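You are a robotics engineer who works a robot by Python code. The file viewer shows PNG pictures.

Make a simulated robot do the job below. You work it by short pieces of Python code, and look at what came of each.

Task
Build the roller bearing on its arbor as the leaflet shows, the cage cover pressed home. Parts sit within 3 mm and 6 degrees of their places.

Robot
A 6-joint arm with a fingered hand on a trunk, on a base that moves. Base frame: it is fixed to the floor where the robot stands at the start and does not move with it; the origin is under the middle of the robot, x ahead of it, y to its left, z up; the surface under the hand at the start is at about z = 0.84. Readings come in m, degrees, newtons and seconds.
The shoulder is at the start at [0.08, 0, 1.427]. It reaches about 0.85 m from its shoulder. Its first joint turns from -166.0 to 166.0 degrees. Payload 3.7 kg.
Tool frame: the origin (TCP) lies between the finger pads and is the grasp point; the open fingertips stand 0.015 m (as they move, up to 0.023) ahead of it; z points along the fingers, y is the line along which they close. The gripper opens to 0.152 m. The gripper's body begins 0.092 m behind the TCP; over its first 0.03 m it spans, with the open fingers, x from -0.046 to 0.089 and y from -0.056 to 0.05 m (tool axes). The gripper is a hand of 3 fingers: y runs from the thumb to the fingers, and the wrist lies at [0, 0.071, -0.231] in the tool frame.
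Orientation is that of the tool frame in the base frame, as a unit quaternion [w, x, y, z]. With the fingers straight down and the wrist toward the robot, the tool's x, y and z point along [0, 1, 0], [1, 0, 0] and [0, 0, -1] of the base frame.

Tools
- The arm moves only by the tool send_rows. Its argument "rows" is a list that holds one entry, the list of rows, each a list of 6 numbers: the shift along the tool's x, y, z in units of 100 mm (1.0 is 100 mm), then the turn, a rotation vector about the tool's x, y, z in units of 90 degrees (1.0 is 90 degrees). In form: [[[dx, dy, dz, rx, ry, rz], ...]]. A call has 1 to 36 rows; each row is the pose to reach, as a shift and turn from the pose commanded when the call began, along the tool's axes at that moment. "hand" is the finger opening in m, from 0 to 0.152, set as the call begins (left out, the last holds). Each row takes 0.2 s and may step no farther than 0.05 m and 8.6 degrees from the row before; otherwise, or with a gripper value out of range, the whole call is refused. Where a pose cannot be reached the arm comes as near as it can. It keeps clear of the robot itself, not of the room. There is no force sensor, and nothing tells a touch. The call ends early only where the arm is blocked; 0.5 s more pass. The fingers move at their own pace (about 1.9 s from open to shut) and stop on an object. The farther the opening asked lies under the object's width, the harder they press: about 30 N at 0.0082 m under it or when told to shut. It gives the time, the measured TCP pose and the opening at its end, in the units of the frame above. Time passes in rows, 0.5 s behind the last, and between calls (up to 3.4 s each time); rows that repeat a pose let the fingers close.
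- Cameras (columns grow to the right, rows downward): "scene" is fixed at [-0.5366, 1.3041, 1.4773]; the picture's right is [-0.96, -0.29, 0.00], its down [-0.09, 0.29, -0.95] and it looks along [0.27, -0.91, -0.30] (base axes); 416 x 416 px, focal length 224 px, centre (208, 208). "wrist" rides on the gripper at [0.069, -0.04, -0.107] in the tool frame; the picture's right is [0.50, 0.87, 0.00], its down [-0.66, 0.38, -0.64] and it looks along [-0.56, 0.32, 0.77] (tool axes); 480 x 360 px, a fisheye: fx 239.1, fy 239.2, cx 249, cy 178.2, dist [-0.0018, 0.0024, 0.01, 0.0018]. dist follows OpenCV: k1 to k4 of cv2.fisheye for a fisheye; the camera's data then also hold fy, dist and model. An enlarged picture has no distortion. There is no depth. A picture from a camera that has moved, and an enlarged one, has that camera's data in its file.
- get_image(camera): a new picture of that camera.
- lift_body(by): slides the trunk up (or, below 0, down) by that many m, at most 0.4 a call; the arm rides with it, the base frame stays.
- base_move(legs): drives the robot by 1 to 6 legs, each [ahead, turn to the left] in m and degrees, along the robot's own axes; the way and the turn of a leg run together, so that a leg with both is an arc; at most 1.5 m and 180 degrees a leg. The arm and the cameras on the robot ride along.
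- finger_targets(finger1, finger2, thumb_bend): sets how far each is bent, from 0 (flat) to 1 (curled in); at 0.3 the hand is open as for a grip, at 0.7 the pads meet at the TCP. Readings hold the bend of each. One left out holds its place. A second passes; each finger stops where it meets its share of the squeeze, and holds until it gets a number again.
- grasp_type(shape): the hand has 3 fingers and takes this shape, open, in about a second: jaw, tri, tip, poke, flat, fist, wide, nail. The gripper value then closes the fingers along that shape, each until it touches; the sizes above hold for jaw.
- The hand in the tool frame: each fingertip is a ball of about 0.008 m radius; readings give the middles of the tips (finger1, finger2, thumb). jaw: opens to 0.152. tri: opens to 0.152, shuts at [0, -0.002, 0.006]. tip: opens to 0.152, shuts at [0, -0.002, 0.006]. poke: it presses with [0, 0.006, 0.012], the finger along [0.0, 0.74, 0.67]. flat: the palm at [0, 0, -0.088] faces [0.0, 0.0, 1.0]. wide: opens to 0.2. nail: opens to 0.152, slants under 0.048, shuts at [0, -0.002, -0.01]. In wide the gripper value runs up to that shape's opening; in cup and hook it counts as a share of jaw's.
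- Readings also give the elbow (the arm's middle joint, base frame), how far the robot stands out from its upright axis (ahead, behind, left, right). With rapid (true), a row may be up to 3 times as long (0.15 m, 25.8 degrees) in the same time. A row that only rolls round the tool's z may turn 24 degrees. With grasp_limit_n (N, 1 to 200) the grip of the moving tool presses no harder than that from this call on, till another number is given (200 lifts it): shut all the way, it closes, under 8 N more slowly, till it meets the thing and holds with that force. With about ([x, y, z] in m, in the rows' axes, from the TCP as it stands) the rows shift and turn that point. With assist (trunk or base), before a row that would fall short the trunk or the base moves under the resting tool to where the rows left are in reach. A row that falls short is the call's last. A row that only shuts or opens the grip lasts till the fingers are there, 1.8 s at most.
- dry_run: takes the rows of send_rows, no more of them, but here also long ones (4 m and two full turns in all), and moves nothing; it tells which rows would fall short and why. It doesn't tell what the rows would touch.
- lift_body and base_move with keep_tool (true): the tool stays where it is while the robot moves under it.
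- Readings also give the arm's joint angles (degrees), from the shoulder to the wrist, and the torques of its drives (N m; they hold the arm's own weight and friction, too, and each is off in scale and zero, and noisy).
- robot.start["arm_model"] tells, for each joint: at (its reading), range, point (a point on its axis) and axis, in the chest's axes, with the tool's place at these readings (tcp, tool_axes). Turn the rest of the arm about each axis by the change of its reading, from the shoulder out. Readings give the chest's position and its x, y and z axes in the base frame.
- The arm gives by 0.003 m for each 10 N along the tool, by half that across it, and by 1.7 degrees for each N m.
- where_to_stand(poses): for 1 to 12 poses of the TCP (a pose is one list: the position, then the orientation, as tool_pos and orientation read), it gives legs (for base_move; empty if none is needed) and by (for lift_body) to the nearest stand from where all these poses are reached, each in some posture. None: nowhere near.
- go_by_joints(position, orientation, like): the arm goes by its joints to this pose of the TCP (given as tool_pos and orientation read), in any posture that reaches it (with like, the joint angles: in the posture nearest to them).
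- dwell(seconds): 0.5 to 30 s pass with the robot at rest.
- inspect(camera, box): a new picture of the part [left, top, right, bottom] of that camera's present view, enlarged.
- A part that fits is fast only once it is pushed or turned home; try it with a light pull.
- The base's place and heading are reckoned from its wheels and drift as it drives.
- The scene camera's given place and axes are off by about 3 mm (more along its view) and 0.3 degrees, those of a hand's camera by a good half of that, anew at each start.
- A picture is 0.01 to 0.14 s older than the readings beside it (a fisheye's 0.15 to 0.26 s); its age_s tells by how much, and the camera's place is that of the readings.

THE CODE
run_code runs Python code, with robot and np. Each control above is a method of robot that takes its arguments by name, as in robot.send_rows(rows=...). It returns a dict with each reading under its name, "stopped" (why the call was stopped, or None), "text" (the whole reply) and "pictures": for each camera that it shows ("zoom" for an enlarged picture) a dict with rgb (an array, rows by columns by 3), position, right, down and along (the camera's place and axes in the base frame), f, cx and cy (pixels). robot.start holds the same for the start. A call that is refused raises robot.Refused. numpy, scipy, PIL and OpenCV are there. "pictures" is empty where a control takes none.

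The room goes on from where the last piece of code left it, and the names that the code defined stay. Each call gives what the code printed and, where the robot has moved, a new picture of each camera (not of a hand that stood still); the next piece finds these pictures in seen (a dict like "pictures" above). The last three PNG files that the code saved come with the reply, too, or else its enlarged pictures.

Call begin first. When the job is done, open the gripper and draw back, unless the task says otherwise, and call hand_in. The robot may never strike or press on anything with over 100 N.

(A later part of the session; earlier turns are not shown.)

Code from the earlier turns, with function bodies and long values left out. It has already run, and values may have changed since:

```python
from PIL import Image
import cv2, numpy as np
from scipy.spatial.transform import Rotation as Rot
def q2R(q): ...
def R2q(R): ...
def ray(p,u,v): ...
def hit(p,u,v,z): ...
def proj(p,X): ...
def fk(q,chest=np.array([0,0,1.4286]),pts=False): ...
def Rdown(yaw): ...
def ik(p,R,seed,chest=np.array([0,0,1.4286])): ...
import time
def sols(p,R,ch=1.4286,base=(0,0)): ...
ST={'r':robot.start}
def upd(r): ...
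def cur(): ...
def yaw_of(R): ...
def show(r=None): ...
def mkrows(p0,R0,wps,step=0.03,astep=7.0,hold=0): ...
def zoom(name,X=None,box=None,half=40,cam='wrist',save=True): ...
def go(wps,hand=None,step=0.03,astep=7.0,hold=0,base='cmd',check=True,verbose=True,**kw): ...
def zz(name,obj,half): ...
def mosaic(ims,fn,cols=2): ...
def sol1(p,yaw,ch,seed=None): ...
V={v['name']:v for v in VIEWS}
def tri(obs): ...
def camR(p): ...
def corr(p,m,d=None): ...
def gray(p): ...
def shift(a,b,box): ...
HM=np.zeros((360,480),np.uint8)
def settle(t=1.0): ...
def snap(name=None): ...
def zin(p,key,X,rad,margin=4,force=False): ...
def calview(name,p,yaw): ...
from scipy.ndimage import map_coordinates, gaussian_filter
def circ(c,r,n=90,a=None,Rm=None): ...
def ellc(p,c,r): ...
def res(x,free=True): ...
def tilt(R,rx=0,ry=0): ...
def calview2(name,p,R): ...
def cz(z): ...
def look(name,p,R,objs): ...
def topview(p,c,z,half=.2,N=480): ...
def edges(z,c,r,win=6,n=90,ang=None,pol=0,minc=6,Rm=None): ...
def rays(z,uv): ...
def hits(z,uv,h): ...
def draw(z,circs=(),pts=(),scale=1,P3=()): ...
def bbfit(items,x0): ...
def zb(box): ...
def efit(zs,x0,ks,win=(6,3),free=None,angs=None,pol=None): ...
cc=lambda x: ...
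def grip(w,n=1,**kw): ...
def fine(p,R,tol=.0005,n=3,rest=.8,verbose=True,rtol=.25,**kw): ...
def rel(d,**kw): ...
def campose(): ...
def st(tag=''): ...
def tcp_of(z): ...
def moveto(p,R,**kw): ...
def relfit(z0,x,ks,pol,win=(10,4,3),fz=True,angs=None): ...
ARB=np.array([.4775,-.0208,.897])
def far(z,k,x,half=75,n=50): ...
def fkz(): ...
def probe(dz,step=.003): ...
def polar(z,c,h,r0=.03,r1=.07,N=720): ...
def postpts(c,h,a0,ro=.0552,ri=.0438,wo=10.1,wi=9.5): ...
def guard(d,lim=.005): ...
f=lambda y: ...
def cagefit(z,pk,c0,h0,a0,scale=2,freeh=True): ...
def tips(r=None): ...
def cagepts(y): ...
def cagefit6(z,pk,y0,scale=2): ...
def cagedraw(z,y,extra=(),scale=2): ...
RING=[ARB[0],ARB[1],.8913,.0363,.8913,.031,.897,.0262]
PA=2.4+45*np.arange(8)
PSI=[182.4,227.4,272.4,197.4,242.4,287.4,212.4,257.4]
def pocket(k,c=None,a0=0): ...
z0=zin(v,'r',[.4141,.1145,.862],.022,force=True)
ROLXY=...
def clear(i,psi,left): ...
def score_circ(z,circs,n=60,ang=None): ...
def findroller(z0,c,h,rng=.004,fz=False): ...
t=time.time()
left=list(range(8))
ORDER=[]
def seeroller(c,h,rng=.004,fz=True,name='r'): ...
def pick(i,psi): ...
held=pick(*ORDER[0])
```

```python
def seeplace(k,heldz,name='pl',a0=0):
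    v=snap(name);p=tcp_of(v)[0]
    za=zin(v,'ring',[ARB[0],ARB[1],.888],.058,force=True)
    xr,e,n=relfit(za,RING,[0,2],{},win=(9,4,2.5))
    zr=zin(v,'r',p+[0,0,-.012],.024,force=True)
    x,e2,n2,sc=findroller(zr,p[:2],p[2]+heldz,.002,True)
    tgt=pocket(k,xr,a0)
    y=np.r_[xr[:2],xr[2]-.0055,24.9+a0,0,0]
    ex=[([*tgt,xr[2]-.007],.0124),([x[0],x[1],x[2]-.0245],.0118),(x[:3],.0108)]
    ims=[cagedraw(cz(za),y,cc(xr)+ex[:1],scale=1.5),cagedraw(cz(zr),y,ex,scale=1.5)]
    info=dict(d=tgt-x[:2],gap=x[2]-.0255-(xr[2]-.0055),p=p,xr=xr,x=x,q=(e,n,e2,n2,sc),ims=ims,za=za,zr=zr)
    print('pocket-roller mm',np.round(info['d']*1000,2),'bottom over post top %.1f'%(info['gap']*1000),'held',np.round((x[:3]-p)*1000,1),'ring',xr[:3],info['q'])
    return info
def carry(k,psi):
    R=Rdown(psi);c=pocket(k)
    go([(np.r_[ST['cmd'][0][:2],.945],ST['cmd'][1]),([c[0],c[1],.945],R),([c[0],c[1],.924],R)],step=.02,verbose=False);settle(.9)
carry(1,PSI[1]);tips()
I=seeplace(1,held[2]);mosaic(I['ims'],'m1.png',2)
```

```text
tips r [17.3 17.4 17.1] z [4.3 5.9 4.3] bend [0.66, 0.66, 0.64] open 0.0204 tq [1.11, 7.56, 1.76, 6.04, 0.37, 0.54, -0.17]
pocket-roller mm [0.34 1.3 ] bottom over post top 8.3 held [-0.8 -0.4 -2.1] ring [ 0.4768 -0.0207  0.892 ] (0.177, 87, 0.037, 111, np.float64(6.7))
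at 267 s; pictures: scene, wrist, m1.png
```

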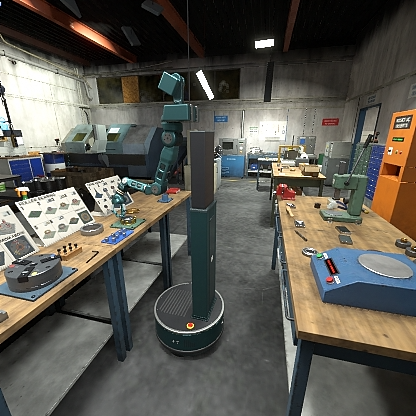

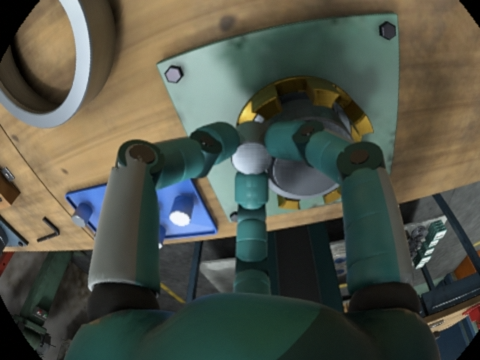

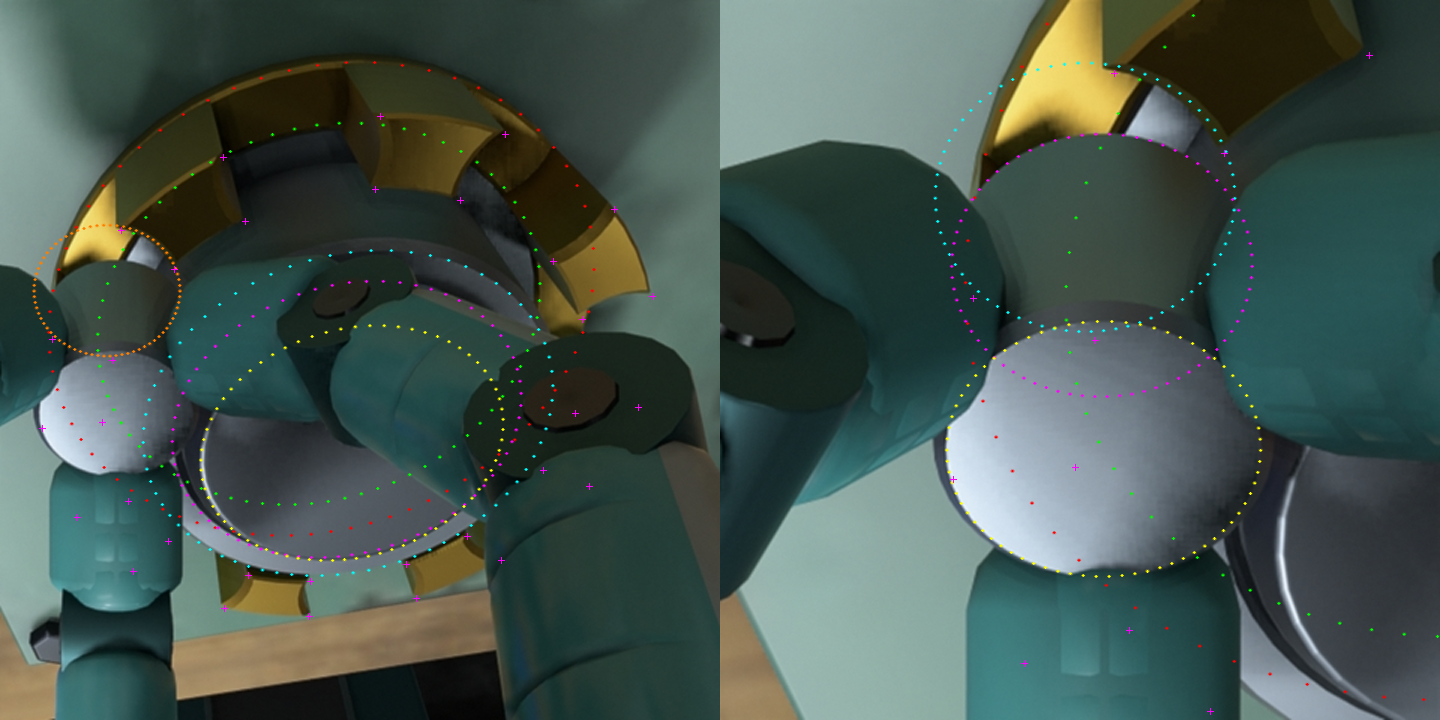

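```python
from scipy.optimize import minimize
HC=np.zeros((360,480),np.uint8)
for poly in ([(86,320),(98,200),(118,150),(135,138),(160,143),(190,133),(205,122),(228,120),(240,133),(236,152),(215,168),(165,186),(160,200),(162,320)],
 [(264,130),(285,119),(315,121),(328,132),(350,142),(375,143),(388,165),(405,210),(420,320),(345,320),(342,190),(305,163),(268,158)],
 [(231,175),(270,175),(272,300),(231,300)],[(232,128),(243,120),(260,120),(270,128),(273,170),(229,170)],[(60,320),(160,300),(200,288),(300,288),(350,305),(430,315),(450,360),(50,360)]):
    cv2.fillPoly(HC,[np.array(poly)],1)
HC=cv2.dilate(HC,np.ones((5,5),np.uint8))
def arcP(c,r,z,a):
    a=np.radians(a);return np.c_[c[0]+r*np.cos(a),c[1]+r*np.sin(a),np.full(len(a),z)],np.c_[-np.sin(a),np.cos(a),0*a]
GEO=dict(ro=.0547,ri=.0441,hp=-.0055,rp=.0497,rk=.0138,rb=.0549,hb=-.0323)
def model(g=GEO):
    """points, tangents and a flag for 'turns with the cage'; origin at the ring's top centre, cage at angle 0 offset"""
    P=[];T=[];F=[]
    def add(pt,f):P.append(pt[0]);T.append(pt[1]);F.append(np.full(len(pt[0]),f))
    full=np.arange(0,360,4.)
    add(arcP((0,0),.0262,.0057,full),0);add(arcP((0,0),.0363,0,full),0)
    for k in range(8):
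        a=PA[k]+22.5
        add(arcP((0,0),g['ro'],g['hp'],a+np.linspace(-7,7,8)),1)
        add(arcP((0,0),g['ri'],g['hp'],a+np.linspace(-6,6,6)),2)
        c=g['rp']*np.array([np.cos(np.radians(PA[k])),np.sin(np.radians(PA[k]))])
        for s_ in(-1,1):
            add(arcP(c,g['rk'],g['hp'],PA[k]+s_*np.linspace(78,114,7)),3)
        add(arcP((0,0),g['rb'],g['hb'],PA[k]+np.linspace(-9,9,6)),4)
    return np.concatenate(P),np.concatenate(T),np.concatenate(F)
def visible(P,c,cam):
    ok=np.ones(len(P),bool)
    for r,top in((.0378,c[2]-.0005),(.0285,c[2]+.0045)):
        for hh in (top,):
            t=(hh-P[:,2])/(cam[2]-P[:,2]);Q=P+t[:,None]*(cam-P)
            ok&=~((t>0)&(np.linalg.norm(Q[:,:2]-c[:2],axis=1)<r))
    return ok
def grads(z,sig):
    key='_g%s'%sig
    if key not in z:
        im=z['rgb'].astype(float)
        z[key]=(np.stack([gaussian_filter(im[...,k],sig,order=(0,1)) for k in range(3)])*sig,np.stack([gaussian_filter(im[...,k],sig,order=(1,0)) for k in range(3)])*sig)
    return z[key]
def place_model(M,y):
    P,T,F=M;Rz=Rot.from_euler('z',y[3],degrees=True).as_matrix();m=(F>0)[:,None]
    return np.where(m,P@Rz.T,P)+y[:3],np.where(m,T@Rz.T,T)
def escore(z,P,T,sig,each=False):
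    gx,gy=grads(z,sig);uv=proj(z,P);t=proj(z,P+T*1e-4)-uv;t/=np.linalg.norm(t,axis=1)[:,None]
    co=[uv[:,1]-.5,uv[:,0]-.5]
    g=np.stack([map_coordinates(gx[k],co,order=1,mode='nearest')*t[:,1]-map_coordinates(gy[k],co,order=1,mode='nearest')*t[:,0] for k in range(3)])
    g=np.linalg.norm(g,axis=0);g=g/(g+12)
    return g if each else g.mean()
def fitasm(v,z0,mask,y0=None,M=None,fixa=False):
    z=cz(z0);vf=cz(v);M=M or model();y=np.array([ARB[0],ARB[1],.8913,A0[0]]) if y0 is None else np.array(y0,float)
    cam=np.array(z['position'])
    def sel(y):
        P,T=place_model(M,y);uv=proj(vf,P);ok=visible(P,y[:3],cam)
        ok&=mask[np.clip(uv[:,1].astype(int),0,359),np.clip(uv[:,0].astype(int),0,479)]==0
        uz=proj(z,P);ok&=(uz>4).all(1)&(uz<476).all(1)
        rad=P[:,:2]-y[:2];ok&=~((M[2]==4)&((rad*(cam[:2]-P[:,:2])).sum(1)<-.0012))
        return ok
    ok=sel(y);Ms=tuple(a[ok] for a in M)
    g=np.arange(-.003,.0031,.0006);best=max((escore(z,*place_model(Ms,y+[dx,dy,0,0]),2.5),dx,dy) for dx in g for dy in g)
    y=y+[best[1],best[2],0,0]
    ok=sel(y);Ms=tuple(a[ok] for a in M)
    for sig in(2.0,1.0):
        sc=np.array([1e-3,1e-3,1e-3,0 if fixa else 1])
        zp=lambda u:(((y+u*sc)[2]-.8913)/.001)**2*.0015
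        o=minimize(lambda u:-escore(z,*place_model(Ms,y+u*sc),sig)+zp(u),np.zeros(4),method='Nelder-Mead',options=dict(initial_simplex=np.r_[np.zeros((1,4)),np.eye(4)*.5],xatol=.02,fatol=1e-5));y=y+o.x*sc
    return y,-o.fun,Ms
def drawasm(z0,y,Ms,circs=(),scale=1.5):
    z=cz(z0);im=draw(z,circs,scale=scale)
    for u,v in proj(z,place_model(Ms,y)[0]): cv2.circle(im,(int(round((u*scale-.5)*8)),int(round((v*scale-.5)*8))),8,(255,0,255),-1,cv2.LINE_AA,3)
    return im
A0=[0.]
fits=[]
for n in('p1','p2'):
    y,sc,Ms=fitasm(V[n],V[n]['z']['cage'],HM);print(y,sc);fits.append((n,y))
# refine the geometry on the two free views
keys=list(GEO);g0=np.array([GEO[k] for k in keys])
oks=[]
for n,y in fits:
    M=model();P,T=place_model(M,y);z=cz(V[n]['z']['cage']);V[n]['zc']=z;cam=np.array(z['position']);rad=P[:,:2]-y[:2]
    oks.append(visible(P,y[:3],cam)&~((M[2]==4)&((rad*(cam[:2]-P[:,:2])).sum(1)<-.0012)))
def obj(u):
    M=model(dict(zip(keys,g0+u*1e-3)))
    return -sum(escore(V[n]['zc'],*place_model(tuple(a[ok] for a in M),y),1.2) for (n,y),ok in zip(fits,oks))
o=minimize(obj,np.zeros(len(keys)),method='Nelder-Mead',options=dict(initial_simplex=np.r_[np.zeros((1,len(keys))),np.eye(len(keys))*.4],xatol=.02,fatol=1e-5,maxfev=600))
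print(obj(0*o.x),o.fun,dict(zip(keys,np.round(g0+o.x*1e-3,5))))
GEO.update(dict(zip(keys,g0+o.x*1e-3)))
ims=[]
for n in('p1','p2'):
    y,sc,Ms=fitasm(V[n],V[n]['z']['cage'],HM);print(y,sc);ims.append(drawasm(V[n]['z']['cage'],y,Ms))
y,sc,Ms=fitasm(V['pl'],I['za'],HC);print(y,sc,I['xr'][:3]);ims.append(drawasm(I['za'],y,Ms))
mosaic(ims,'m1.png',3)
```

```text
[ 0.477  -0.0208  0.8928  0.2818] 0.6455065291431937
[ 0.477  -0.0214  0.8915  0.129 ] 0.6838669396395454
-1.3668569132492148 -1.386666438087699 {'ro': np.float64(0.05478), 'ri': np.float64(0.04427), 'hp': np.float64(-0.00532), 'rp': np.float64(0.04942), 'rk': np.float64(0.01361), 'rb': np.float64(0.0546), 'hb': np.float64(-0.03154)}
[ 0.477  -0.0209  0.8924  0.2488] 0.6596126019171651
[ 0.4769 -0.0214  0.8912  0.137 ] 0.7018797765046658
[ 0.4766 -0.0206  0.8917  0.2877] 0.5618247246699417 [ 0.4768 -0.0207  0.892 ]
at 267 s; pictures: none, as the robot has not moved
```

View /workdir/runs/start0/m1.png

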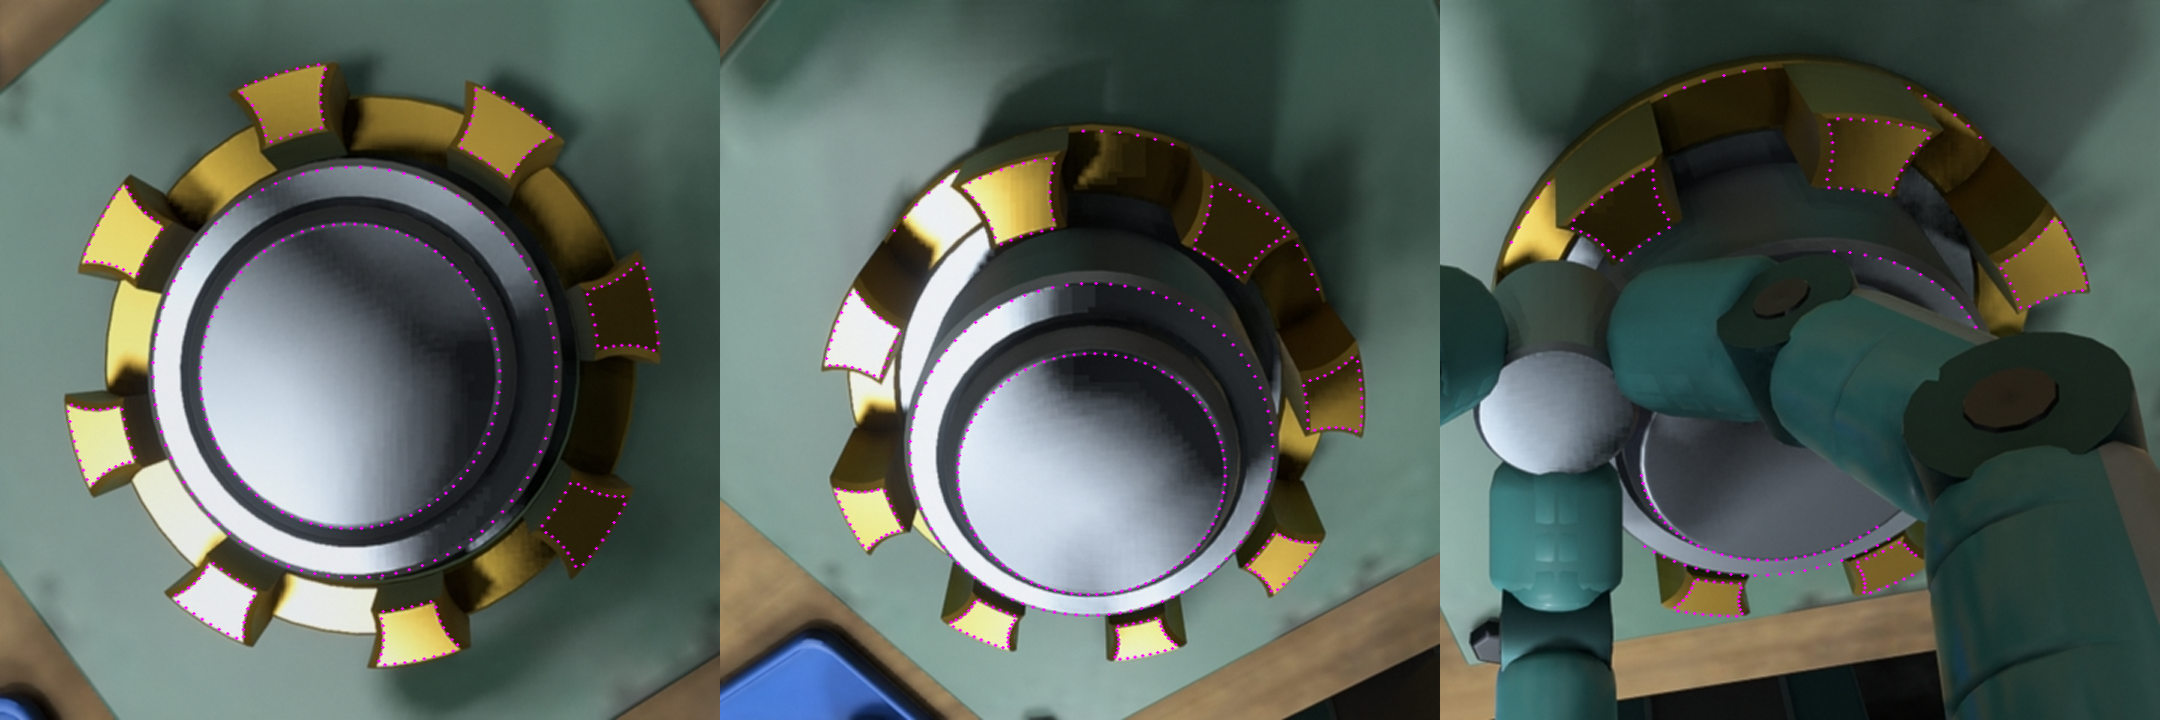

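```python
RP=.0498;A0=[.2];MOD=model(GEO)
def seeplace(k,heldz,name='pl'):
    v=snap(name);p=tcp_of(v)[0]
    za=zin(v,'ring',[ARB[0],ARB[1],.884],.06,force=True)
    y,sc0,Ms=fitasm(v,za,HC,M=MOD)
    zr=zin(v,'r',p+[0,0,-.012],.024,force=True)
    x,e2,n2,sc=findroller(zr,p[:2],p[2]+heldz,.002,True)
    tgt=pocket(k,y,y[3])
    ex=[([*tgt,y[2]-.007],.0124),([x[0],x[1],x[2]-.0245],.0118),(x[:3],.0108)]
    ims=[drawasm(za,y,Ms,ex[:1],scale=1.25),draw(cz(zr),ex,scale=1.25)]
    info=dict(d=tgt-x[:2],gap=x[2]-.0255-(y[2]-.0055),p=p,y=y,x=x,sc=sc0,q=(e2,n2,sc),ims=ims,za=za,zr=zr,held=x[:3]-p,tcp_over_ring=p[2]-y[2])
    print('pocket-roller mm',np.round(info['d']*1000,2),'bottom over post top %.1f'%(info['gap']*1000),'held',np.round((x[:3]-p)*1000,1),'asm',y,round(sc0,2),info['q'])
    return info
I=seeplace(1,held[2]);d=guard(I['d'],.004)
rel([d[0],d[1],-.001],verbose=False,check=False);settle(.7)
I=seeplace(1,held[2]);ims=I['ims']
mosaic(ims,'m1.png',2)
```

```text
pocket-roller mm [0.18 1.74] bottom over post top 8.6 held [-0.8 -0.4 -2.1] asm [ 0.4766 -0.0206  0.8917  0.2589] 0.55 (0.041, 114, np.float64(6.8))
pocket-roller mm [0.31 0.28] bottom over post top 7.7 held [-0.8 -0.4 -2.1] asm [ 0.4767 -0.0206  0.8923  0.3271] 0.56 (0.034, 112, np.float64(6.7))
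at 268 s; pictures: scene, wrist, m1.png
```

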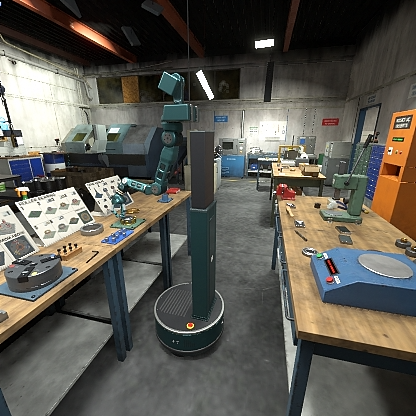

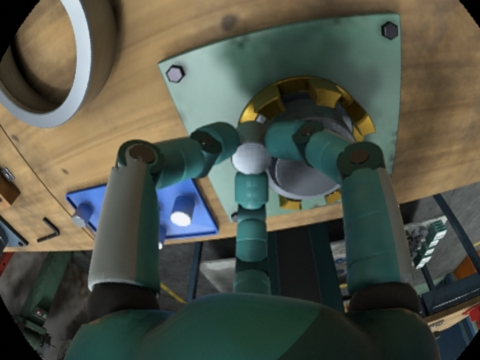

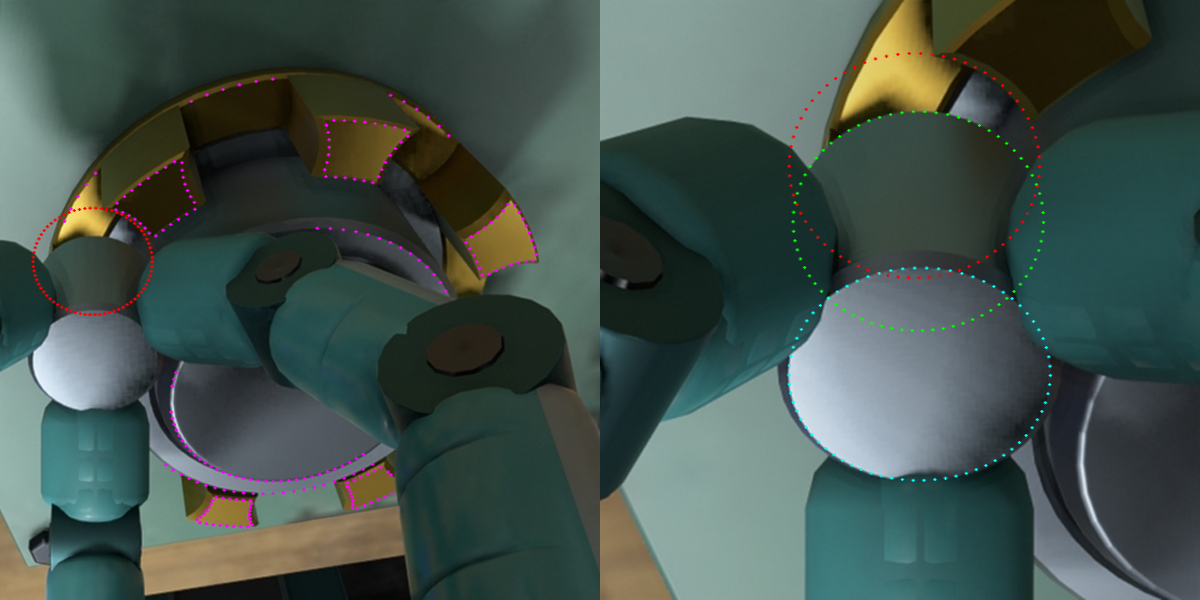

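```python
d=guard(I['d'],.002)
rel([d[0],d[1],-.006],step=.003,verbose=False,check=False);settle(.7)
I=seeplace(1,held[2]);ims=I['ims']
d=guard(I['d'],.002)
rel([d[0]*.7,d[1]*.7,0],verbose=False,check=False)
probe(-.005);probe(-.004)
I=seeplace(1,held[2]);ims+=I['ims'];tips();print(I['tcp_over_ring'])
mosaic(ims,'m1.png',2)
Image.fromarray(zoom('s',ARB,half=12,cam='scene')['rgb']).save('m2.png')
```

```text
pocket-roller mm [-0.05  0.34] bottom over post top 1.8 held [-0.7 -0.4 -1.8] asm [ 0.4778 -0.0208  0.8911  0.3152] 0.57 (0.047, 107, np.float64(6.7))
cmd z 0.9120 meas-cmd [-1.4 -0.6 -1.1] fk-cmd [  -0.3   -0.1 -118.9] tq [0.72, 7.21, 1.8, 6.3, 0.41, 0.47, -0.14] open 0.0209 None
cmd z 0.9080 meas-cmd [-0.6 -0.7 -1.5] fk-cmd [   0.5   -0.3 -118.4] tq [0.88, 7.44, 2.03, 6.08, 0.34, 0.53, -0.13] open 0.0209 None
pocket-roller mm [ 0.07 -0.39] bottom over post top -6.9 held [-0.7 -0.4 -2. ] asm [ 0.4778 -0.0198  0.8923  0.252 ] 0.58 (0.043, 113, np.float64(6.7))
tips r [17.3 17.4 17.8] z [4.3 5.9 4.4] bend [0.66, 0.66, 0.64] open 0.0209 tq [0.88, 7.44, 2.03, 6.08, 0.34, 0.53, -0.13]
0.015033272834312994
at 273 s; pictures: scene, wrist, m1.png, m2.png
```

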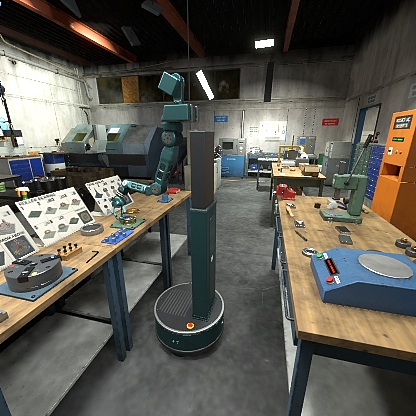

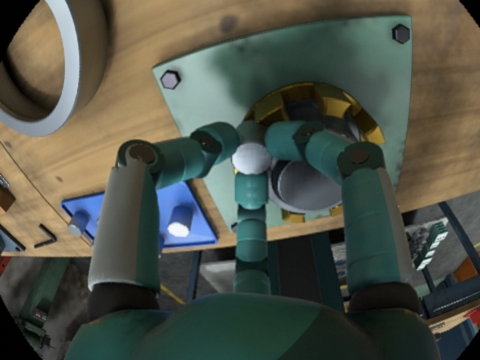

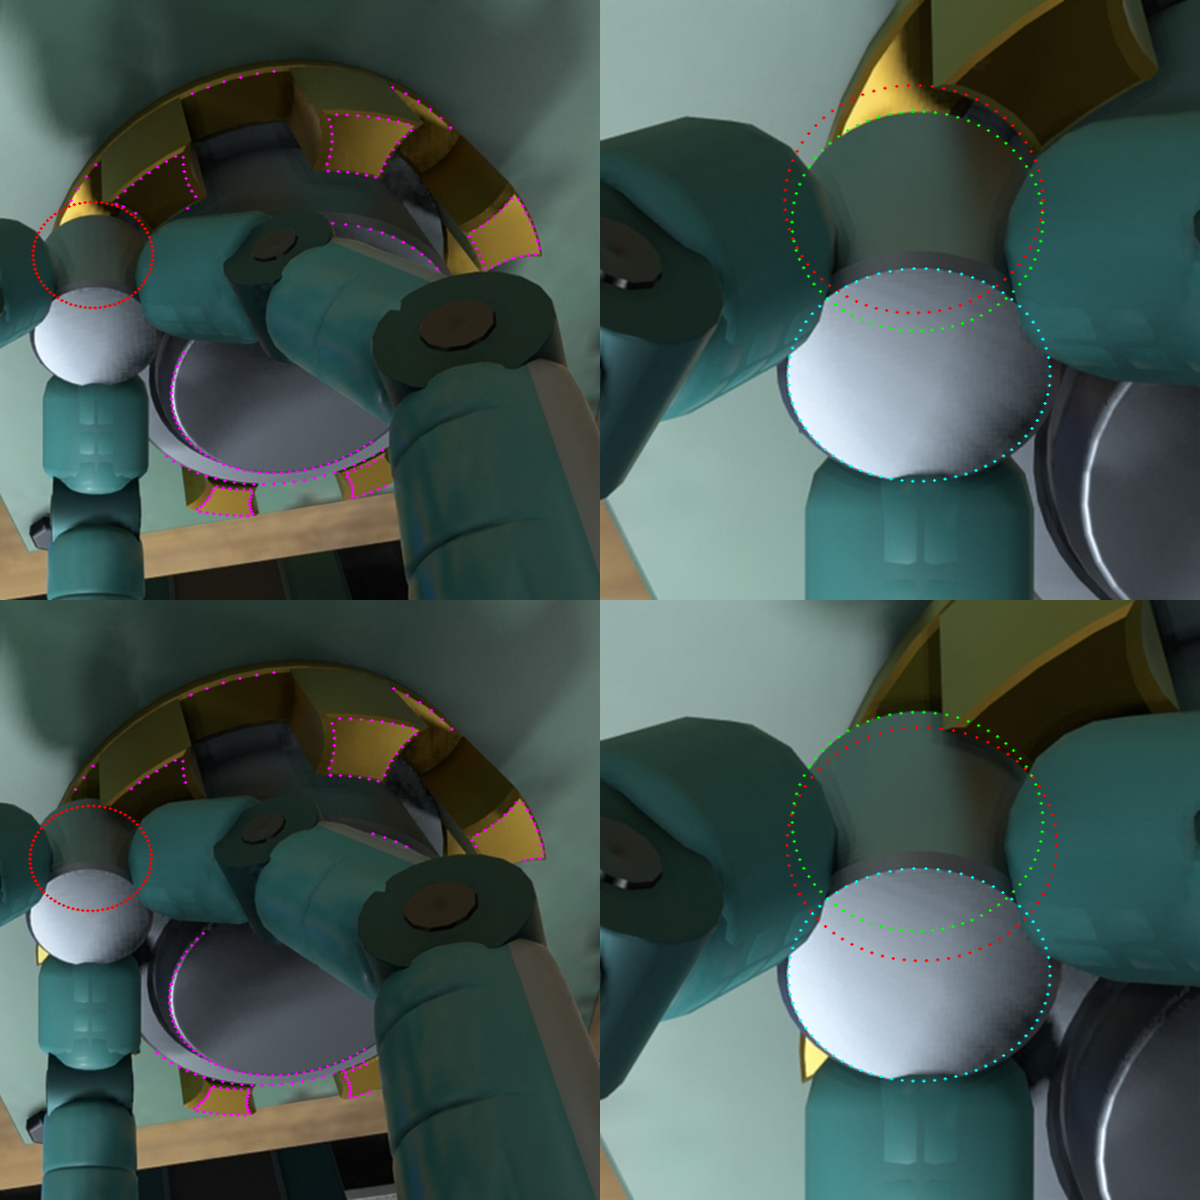

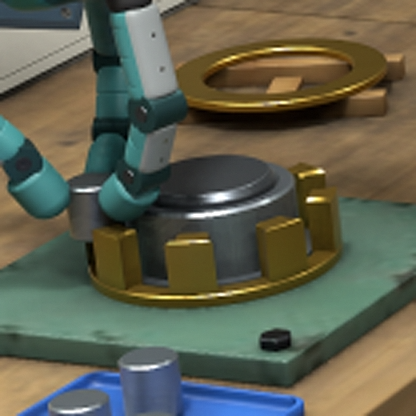

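```python
def fkz():
    r=ST['r'];return fk(np.array(r['joint angles']),np.array([0,0,CH[0]]))[0]
CH=[1.456]
probe(-.0015);probe(-.0015)
r=grip(.031,n=2);settle(.6);tips()
v=snap('rel');zr=zin(v,'r',np.r_[pocket(1),.885],.03,force=True)
rel([0,0,.03],step=.008,verbose=False);settle(.8)
def inspect_roller(k):
    v=snap('chk');za=zin(v,'ring',[ARB[0],ARB[1],.884],.066,force=True)
    y,sc0,Ms=fitasm(v,za,HC,M=MOD);tgt=pocket(k,y,y[3])
    zr=zin(v,'r',np.r_[tgt,.88],.022,force=True)
    x,e,n,sc=findroller(zr,tgt,y[2]-.0065,.003,True)
    print('seated roller - pocket mm',np.round((x[:2]-tgt)*1000,2),'top vs ring top %.1f'%((x[2]-y[2])*1000),(e,n,sc),'asm',y,round(sc0,2))
    return [drawasm(za,y,Ms,scale=1.25),draw(cz(zr),cc(x),scale=1.25)],y
ims,y=inspect_roller(1)
mosaic(ims+[zr['rgb']],'m1.png',3)
```

```text
cmd z 0.9065 meas-cmd [-0.3  0.1 -1.5] fk-cmd [ 0.2 -0.4 -0.9] tq [1.05, 7.06, 1.92, 6.24, 0.37, 0.45, -0.13] open 0.0212 None
cmd z 0.9050 meas-cmd [ 0.2 -0.3 -1.9] fk-cmd [ 0.1 -0.2 -1.2] tq [1.03, 7.52, 1.89, 6.22, 0.37, 0.49, -0.17] open 0.0213 None
tips r [24.5 23.  22.3] z [6.5 5.7 6.1] bend [0.62, 0.62, 0.62] open 0.0296 tq [1.23, 7.09, 1.89, 5.68, 0.2, 0.25, -0.18]
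seated roller - pocket mm [0.58 0.16] top vs ring top -5.4 (0.018, 143, np.float64(7.6)) asm [ 0.4777 -0.0203  0.8932  0.3399] 0.57
at 280 s; pictures: scene, wrist, m1.png
```

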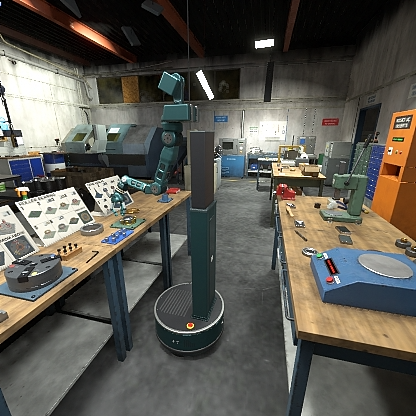

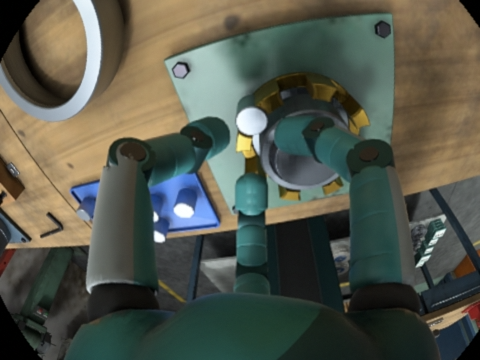

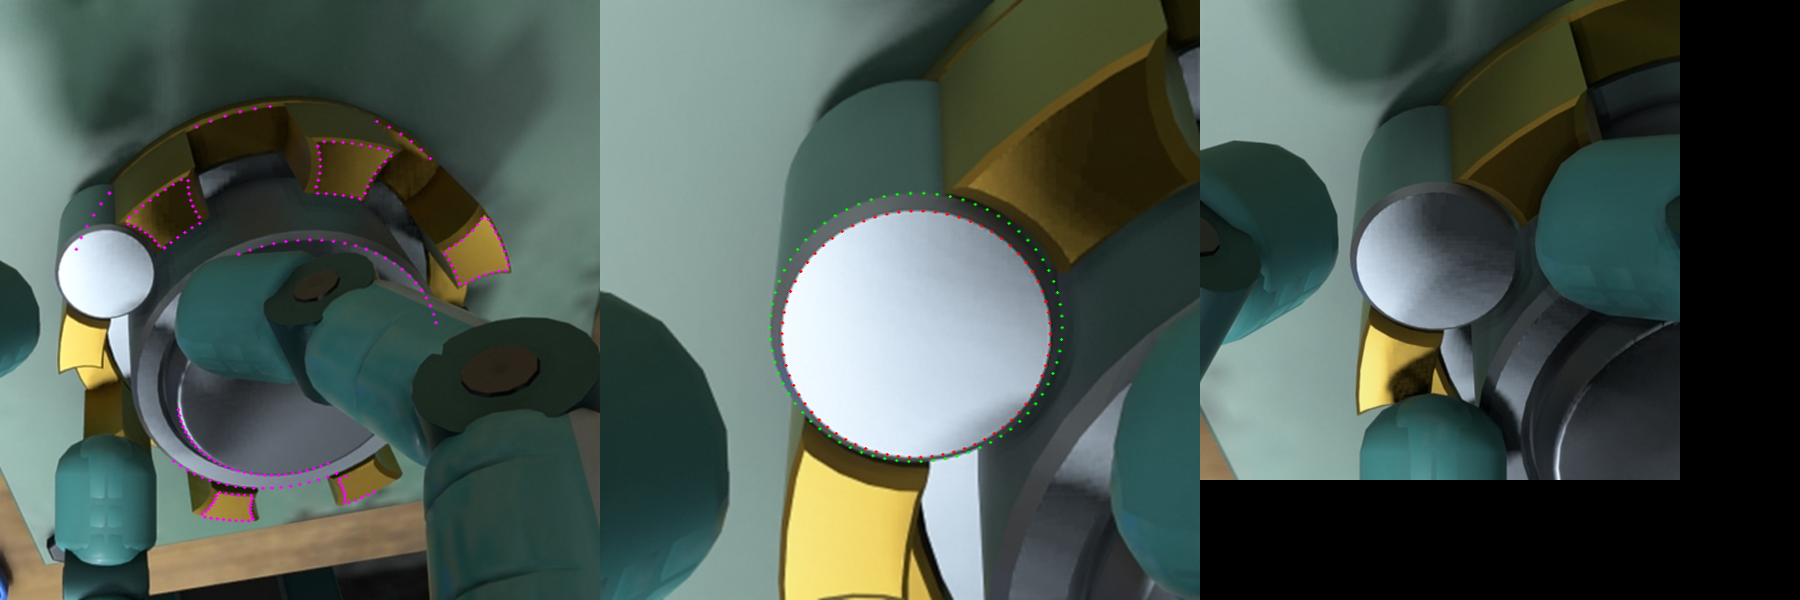

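```python
FILLED=[1]
def place(k,psi,held,low=.0125):
    carry(k,psi)
    for it in range(5):
        I=seeplace(k,held[2]);assert I['sc']>.42 and I['q'][2]>5
        d=guard(I['d'],.005)
        if np.linalg.norm(d)<.0006:break
        rel([d[0],d[1],-.0005 if I['gap']>.007 else 0],verbose=False,check=False);settle(.7)
    ims=I['ims']
    assert np.linalg.norm(d)<.0009
    rel([d[0]*.8,d[1]*.8,-(I['gap']-.0018)],step=.003,verbose=False,check=False);settle(.7)
    for it in range(3):
        I=seeplace(k,held[2]);d=guard(I['d'],.003)
        if np.linalg.norm(d)<.0007:break
        rel([d[0]*.8,d[1]*.8,0],verbose=False,check=False);settle(.7)
    assert abs(I['held'][2]-held[2])<.0015
    rel([d[0]*.5,d[1]*.5,-(I['tcp_over_ring']-low-.003)],step=.003,verbose=False,check=False);settle(.6)
    I=seeplace(k,held[2]);ims+=I['ims']
    mosaic(ims,'m2.png',2)
    assert abs(I['held'][2]-held[2])<.0015 and I['gap']<-.002,'not in'
    d=guard(I['d'],.002)
    rel([d[0]*.5,d[1]*.5,0],verbose=False,check=False)
    probe(-min(.004,max(I['tcp_over_ring']-low,0.0005)))
    grip(.031,n=2);settle(.6)
    rel([0,0,.03],step=.008,verbose=False);settle(.8)
    i2,y=inspect_roller(k);A0[0]=y[3];FILLED.append(k)
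    mosaic(ims[2:]+i2,'m2.png',2)
held=pick(*ORDER[1])
assert np.abs(held-[0,0,-.002]).max()<.002
place(2,PSI[2],held)
```

```text
hover [ -1.6449   1.3168 -27.1856] (0.041, 147, np.float64(7.7)) [0.4152 0.1156 0.8705] 0.0332
low [ 0.9484 -0.3322 -5.245 ] (0.019, 161, np.float64(7.9)) [0.414  0.1146 0.8693]
tips r [17.5 17.4 18.4] z [4.7 5.9 6.6] bend [0.65, 0.66, 0.64] open 0.0214 tq [0.88, 4.47, 1.82, 6.28, 0.25, 0.61, -0.14]
tips r [17.5 17.2 16.7] z [4.7 6.3 5.1] bend [0.66, 0.66, 0.64] open 0.0218 tq [0.94, 4.83, 1.94, 6.23, 0.24, 0.6, -0.16]
held [-0.8596 -0.7124 -1.4317] (0.052, 153, np.float64(7.5))
pocket-roller mm [-0.43  1.84] bottom over post top 10.2 held [ 0.  -1.  -1.1] asm [ 0.4781 -0.0203  0.8922  0.3713] 0.59 (0.041, 146, np.float64(7.4))
pocket-roller mm [ 0.01 -0.6 ] bottom over post top 10.4 held [ 0.1 -1.  -1.1] asm [ 0.4775 -0.0216  0.8927  0.3226] 0.58 (0.04, 143, np.float64(7.3))
pocket-roller mm [-0.28  0.76] bottom over post top 0.9 held [-0.  -1.  -1.4] asm [ 0.4792 -0.0202  0.892   0.3072] 0.56 (0.045, 140, np.float64(7.2))
pocket-roller mm [-0.17 -0.15] bottom over post top 0.4 held [ 0.  -1.  -1.3] asm [ 0.478  -0.0217  0.8922  0.3523] 0.53 (0.035, 151, np.float64(7.4))
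pocket-roller mm [0.4  0.15] bottom over post top -6.0 held [ 0.1 -0.9 -1.4] asm [ 0.4785 -0.0195  0.8923  0.3559] 0.55 (0.047, 138, np.float64(7.4))
cmd z 0.9058 meas-cmd [-0.6 -0.7 -0.4] fk-cmd [ 0.  -0.  -1.1] tq [1.31, 7.48, 1.67, 5.45, 0.49, 0.05, -0.18] open 0.0206 None
seated roller - pocket mm [ 0.38 -0.07] top vs ring top -4.6 (0.016, 139, np.float64(7.7)) asm [ 0.4765 -0.0216  0.8921  0.4287] 0.56
at 305 s; pictures: scene, wrist, m1.png, m2.png
```

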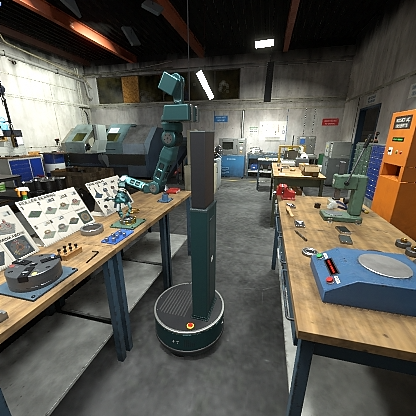

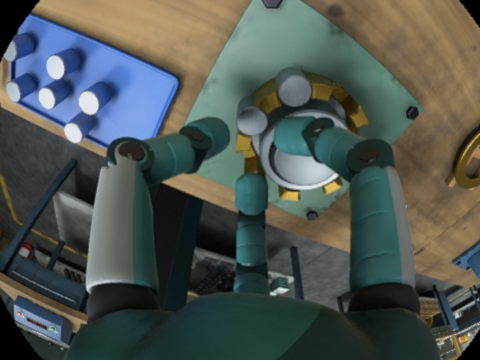

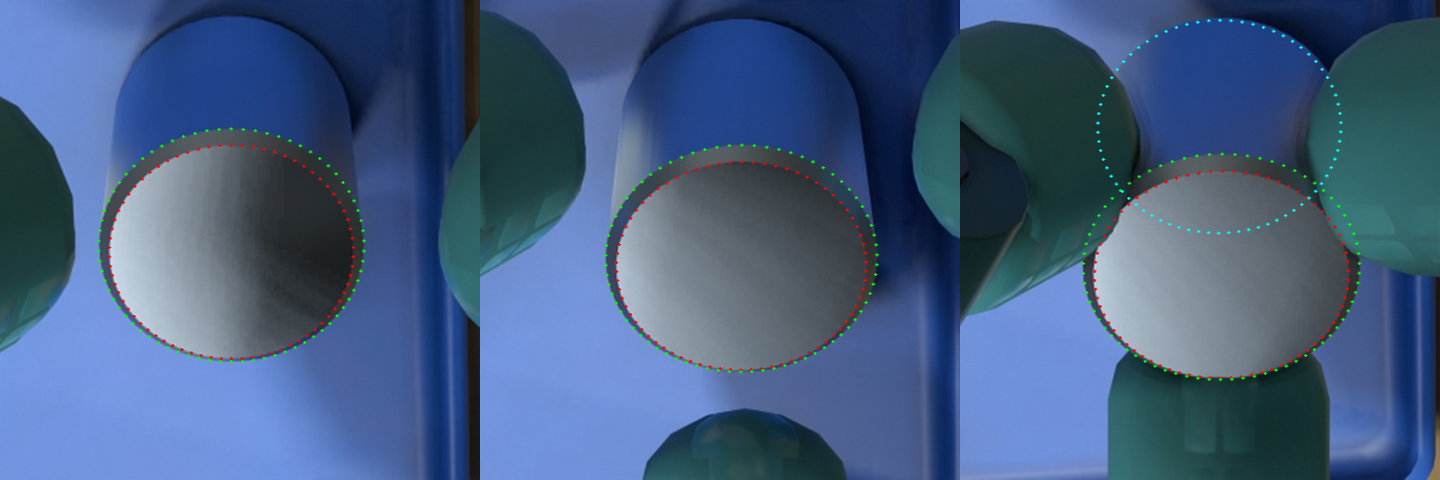

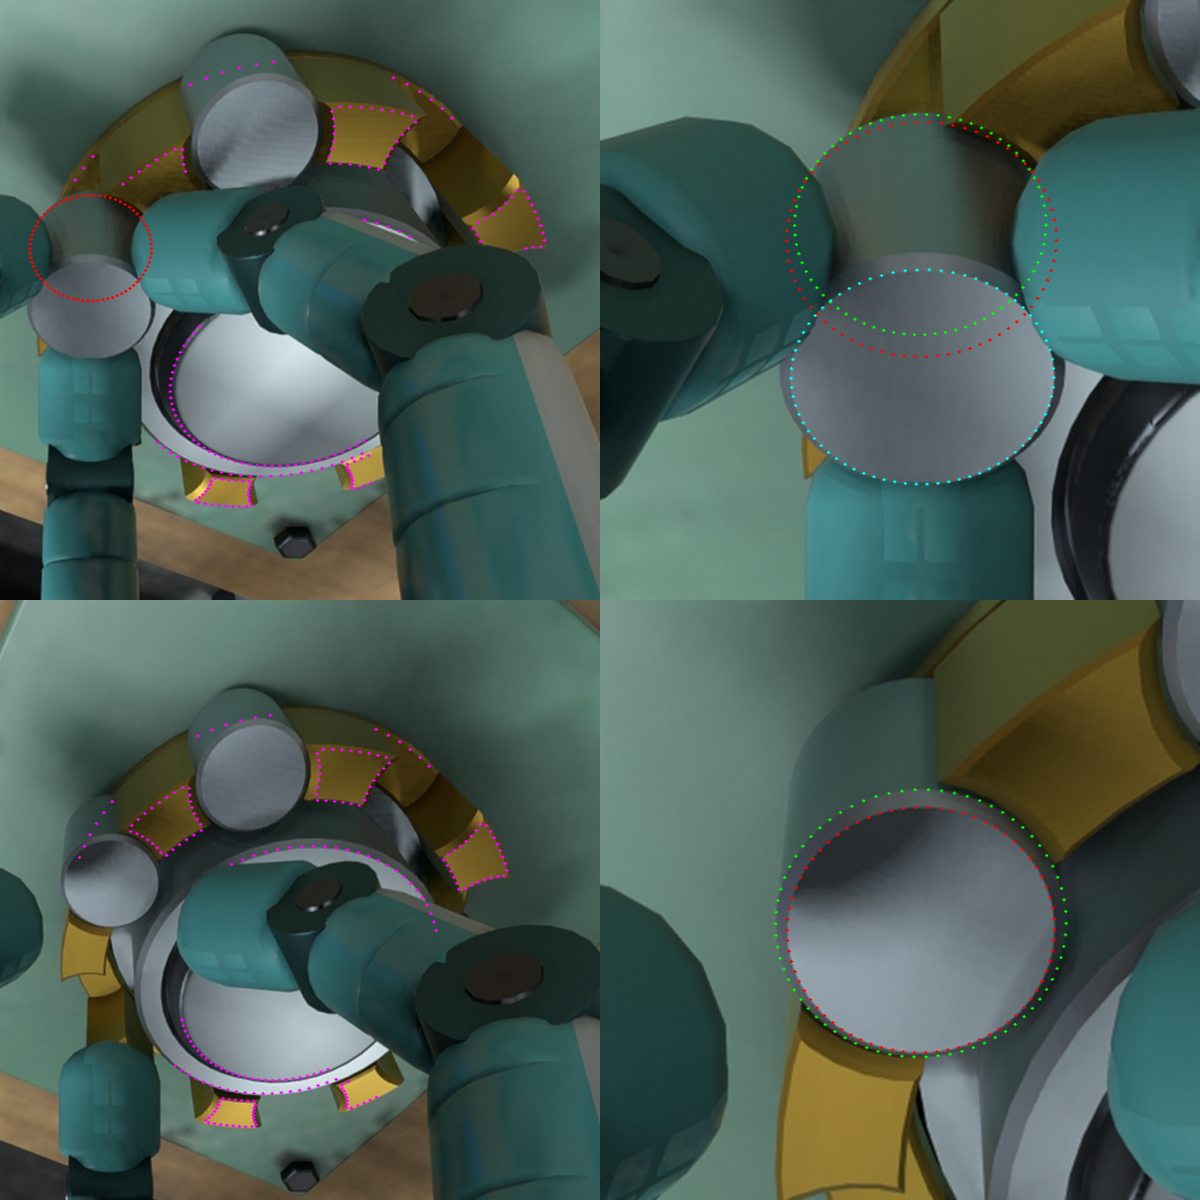

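```python
held=pick(*ORDER[2])
assert np.abs(held-[0,0,-.002]).max()<.002
place(7,PSI[7],held)
```

```text
hover [ -0.6075   1.8318 -27.7575] (0.065, 168, np.float64(7.8)) [0.385  0.2623 0.8705] 0.0344
low [-0.3359 -0.0236 -5.326 ] (0.046, 156, np.float64(7.6)) [0.3853 0.2618 0.87  ]
tips r [17.5 17.3 18.5] z [5.4 4.5 5.5] bend [0.66, 0.66, 0.64] open 0.0214 tq [0.97, 6.56, 1.66, 6.26, 0.32, 0.54, -0.18]
tips r [17.5 17.3 18.1] z [5.4 4.5 5.4] bend [0.66, 0.66, 0.64] open 0.0214 tq [0.91, 6.62, 1.91, 6.08, 0.29, 0.58, -0.17]
held [-0.4489 -0.7462 -2.2061] (0.048, 107, np.float64(6.1))
pocket-roller mm [ 1.47 -0.25] bottom over post top 8.8 held [-0.4 -0.7 -2.2] asm [ 0.4777 -0.0231  0.8912  0.3474] 0.67 (0.043, 100, np.float64(6.3))
pocket-roller mm [-0.86  0.07] bottom over post top 8.5 held [-0.3 -0.8 -2.1] asm [ 0.4788 -0.022   0.8925  0.3551] 0.67 (0.041, 102, np.float64(6.3))
pocket-roller mm [0.   0.33] bottom over post top 8.0 held [-0.2 -0.8 -2.1] asm [ 0.4789 -0.0217  0.8931  0.3024] 0.68 (0.031, 100, np.float64(6.4))
pocket-roller mm [-0.21  0.45] bottom over post top 1.8 held [-0.2 -0.8 -2.1] asm [ 0.4783 -0.0226  0.892   0.1694] 0.67 (0.032, 101, np.float64(6.3))
pocket-roller mm [0.2 0.2] bottom over post top -6.2 held [-0.5 -0.8 -2.5] asm [ 0.478  -0.0216  0.8929  0.2326] 0.66 (0.029, 109, np.float64(6.3))
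cmd z 0.9046 meas-cmd [ 0.2 -0.7 -0.8] fk-cmd [ 0.9 -0.5 -1.2] tq [1.07, 8.66, 1.84, 5.82, 0.51, 0.07, -0.18] open 0.0209 None
seated roller - pocket mm [ 0.42 -0.13] top vs ring top -5.4 (0.03, 152, np.float64(7.7)) asm [ 0.4785 -0.023   0.8921  0.2038] 0.64
at 333 s; pictures: scene, wrist, m1.png, m2.png
```

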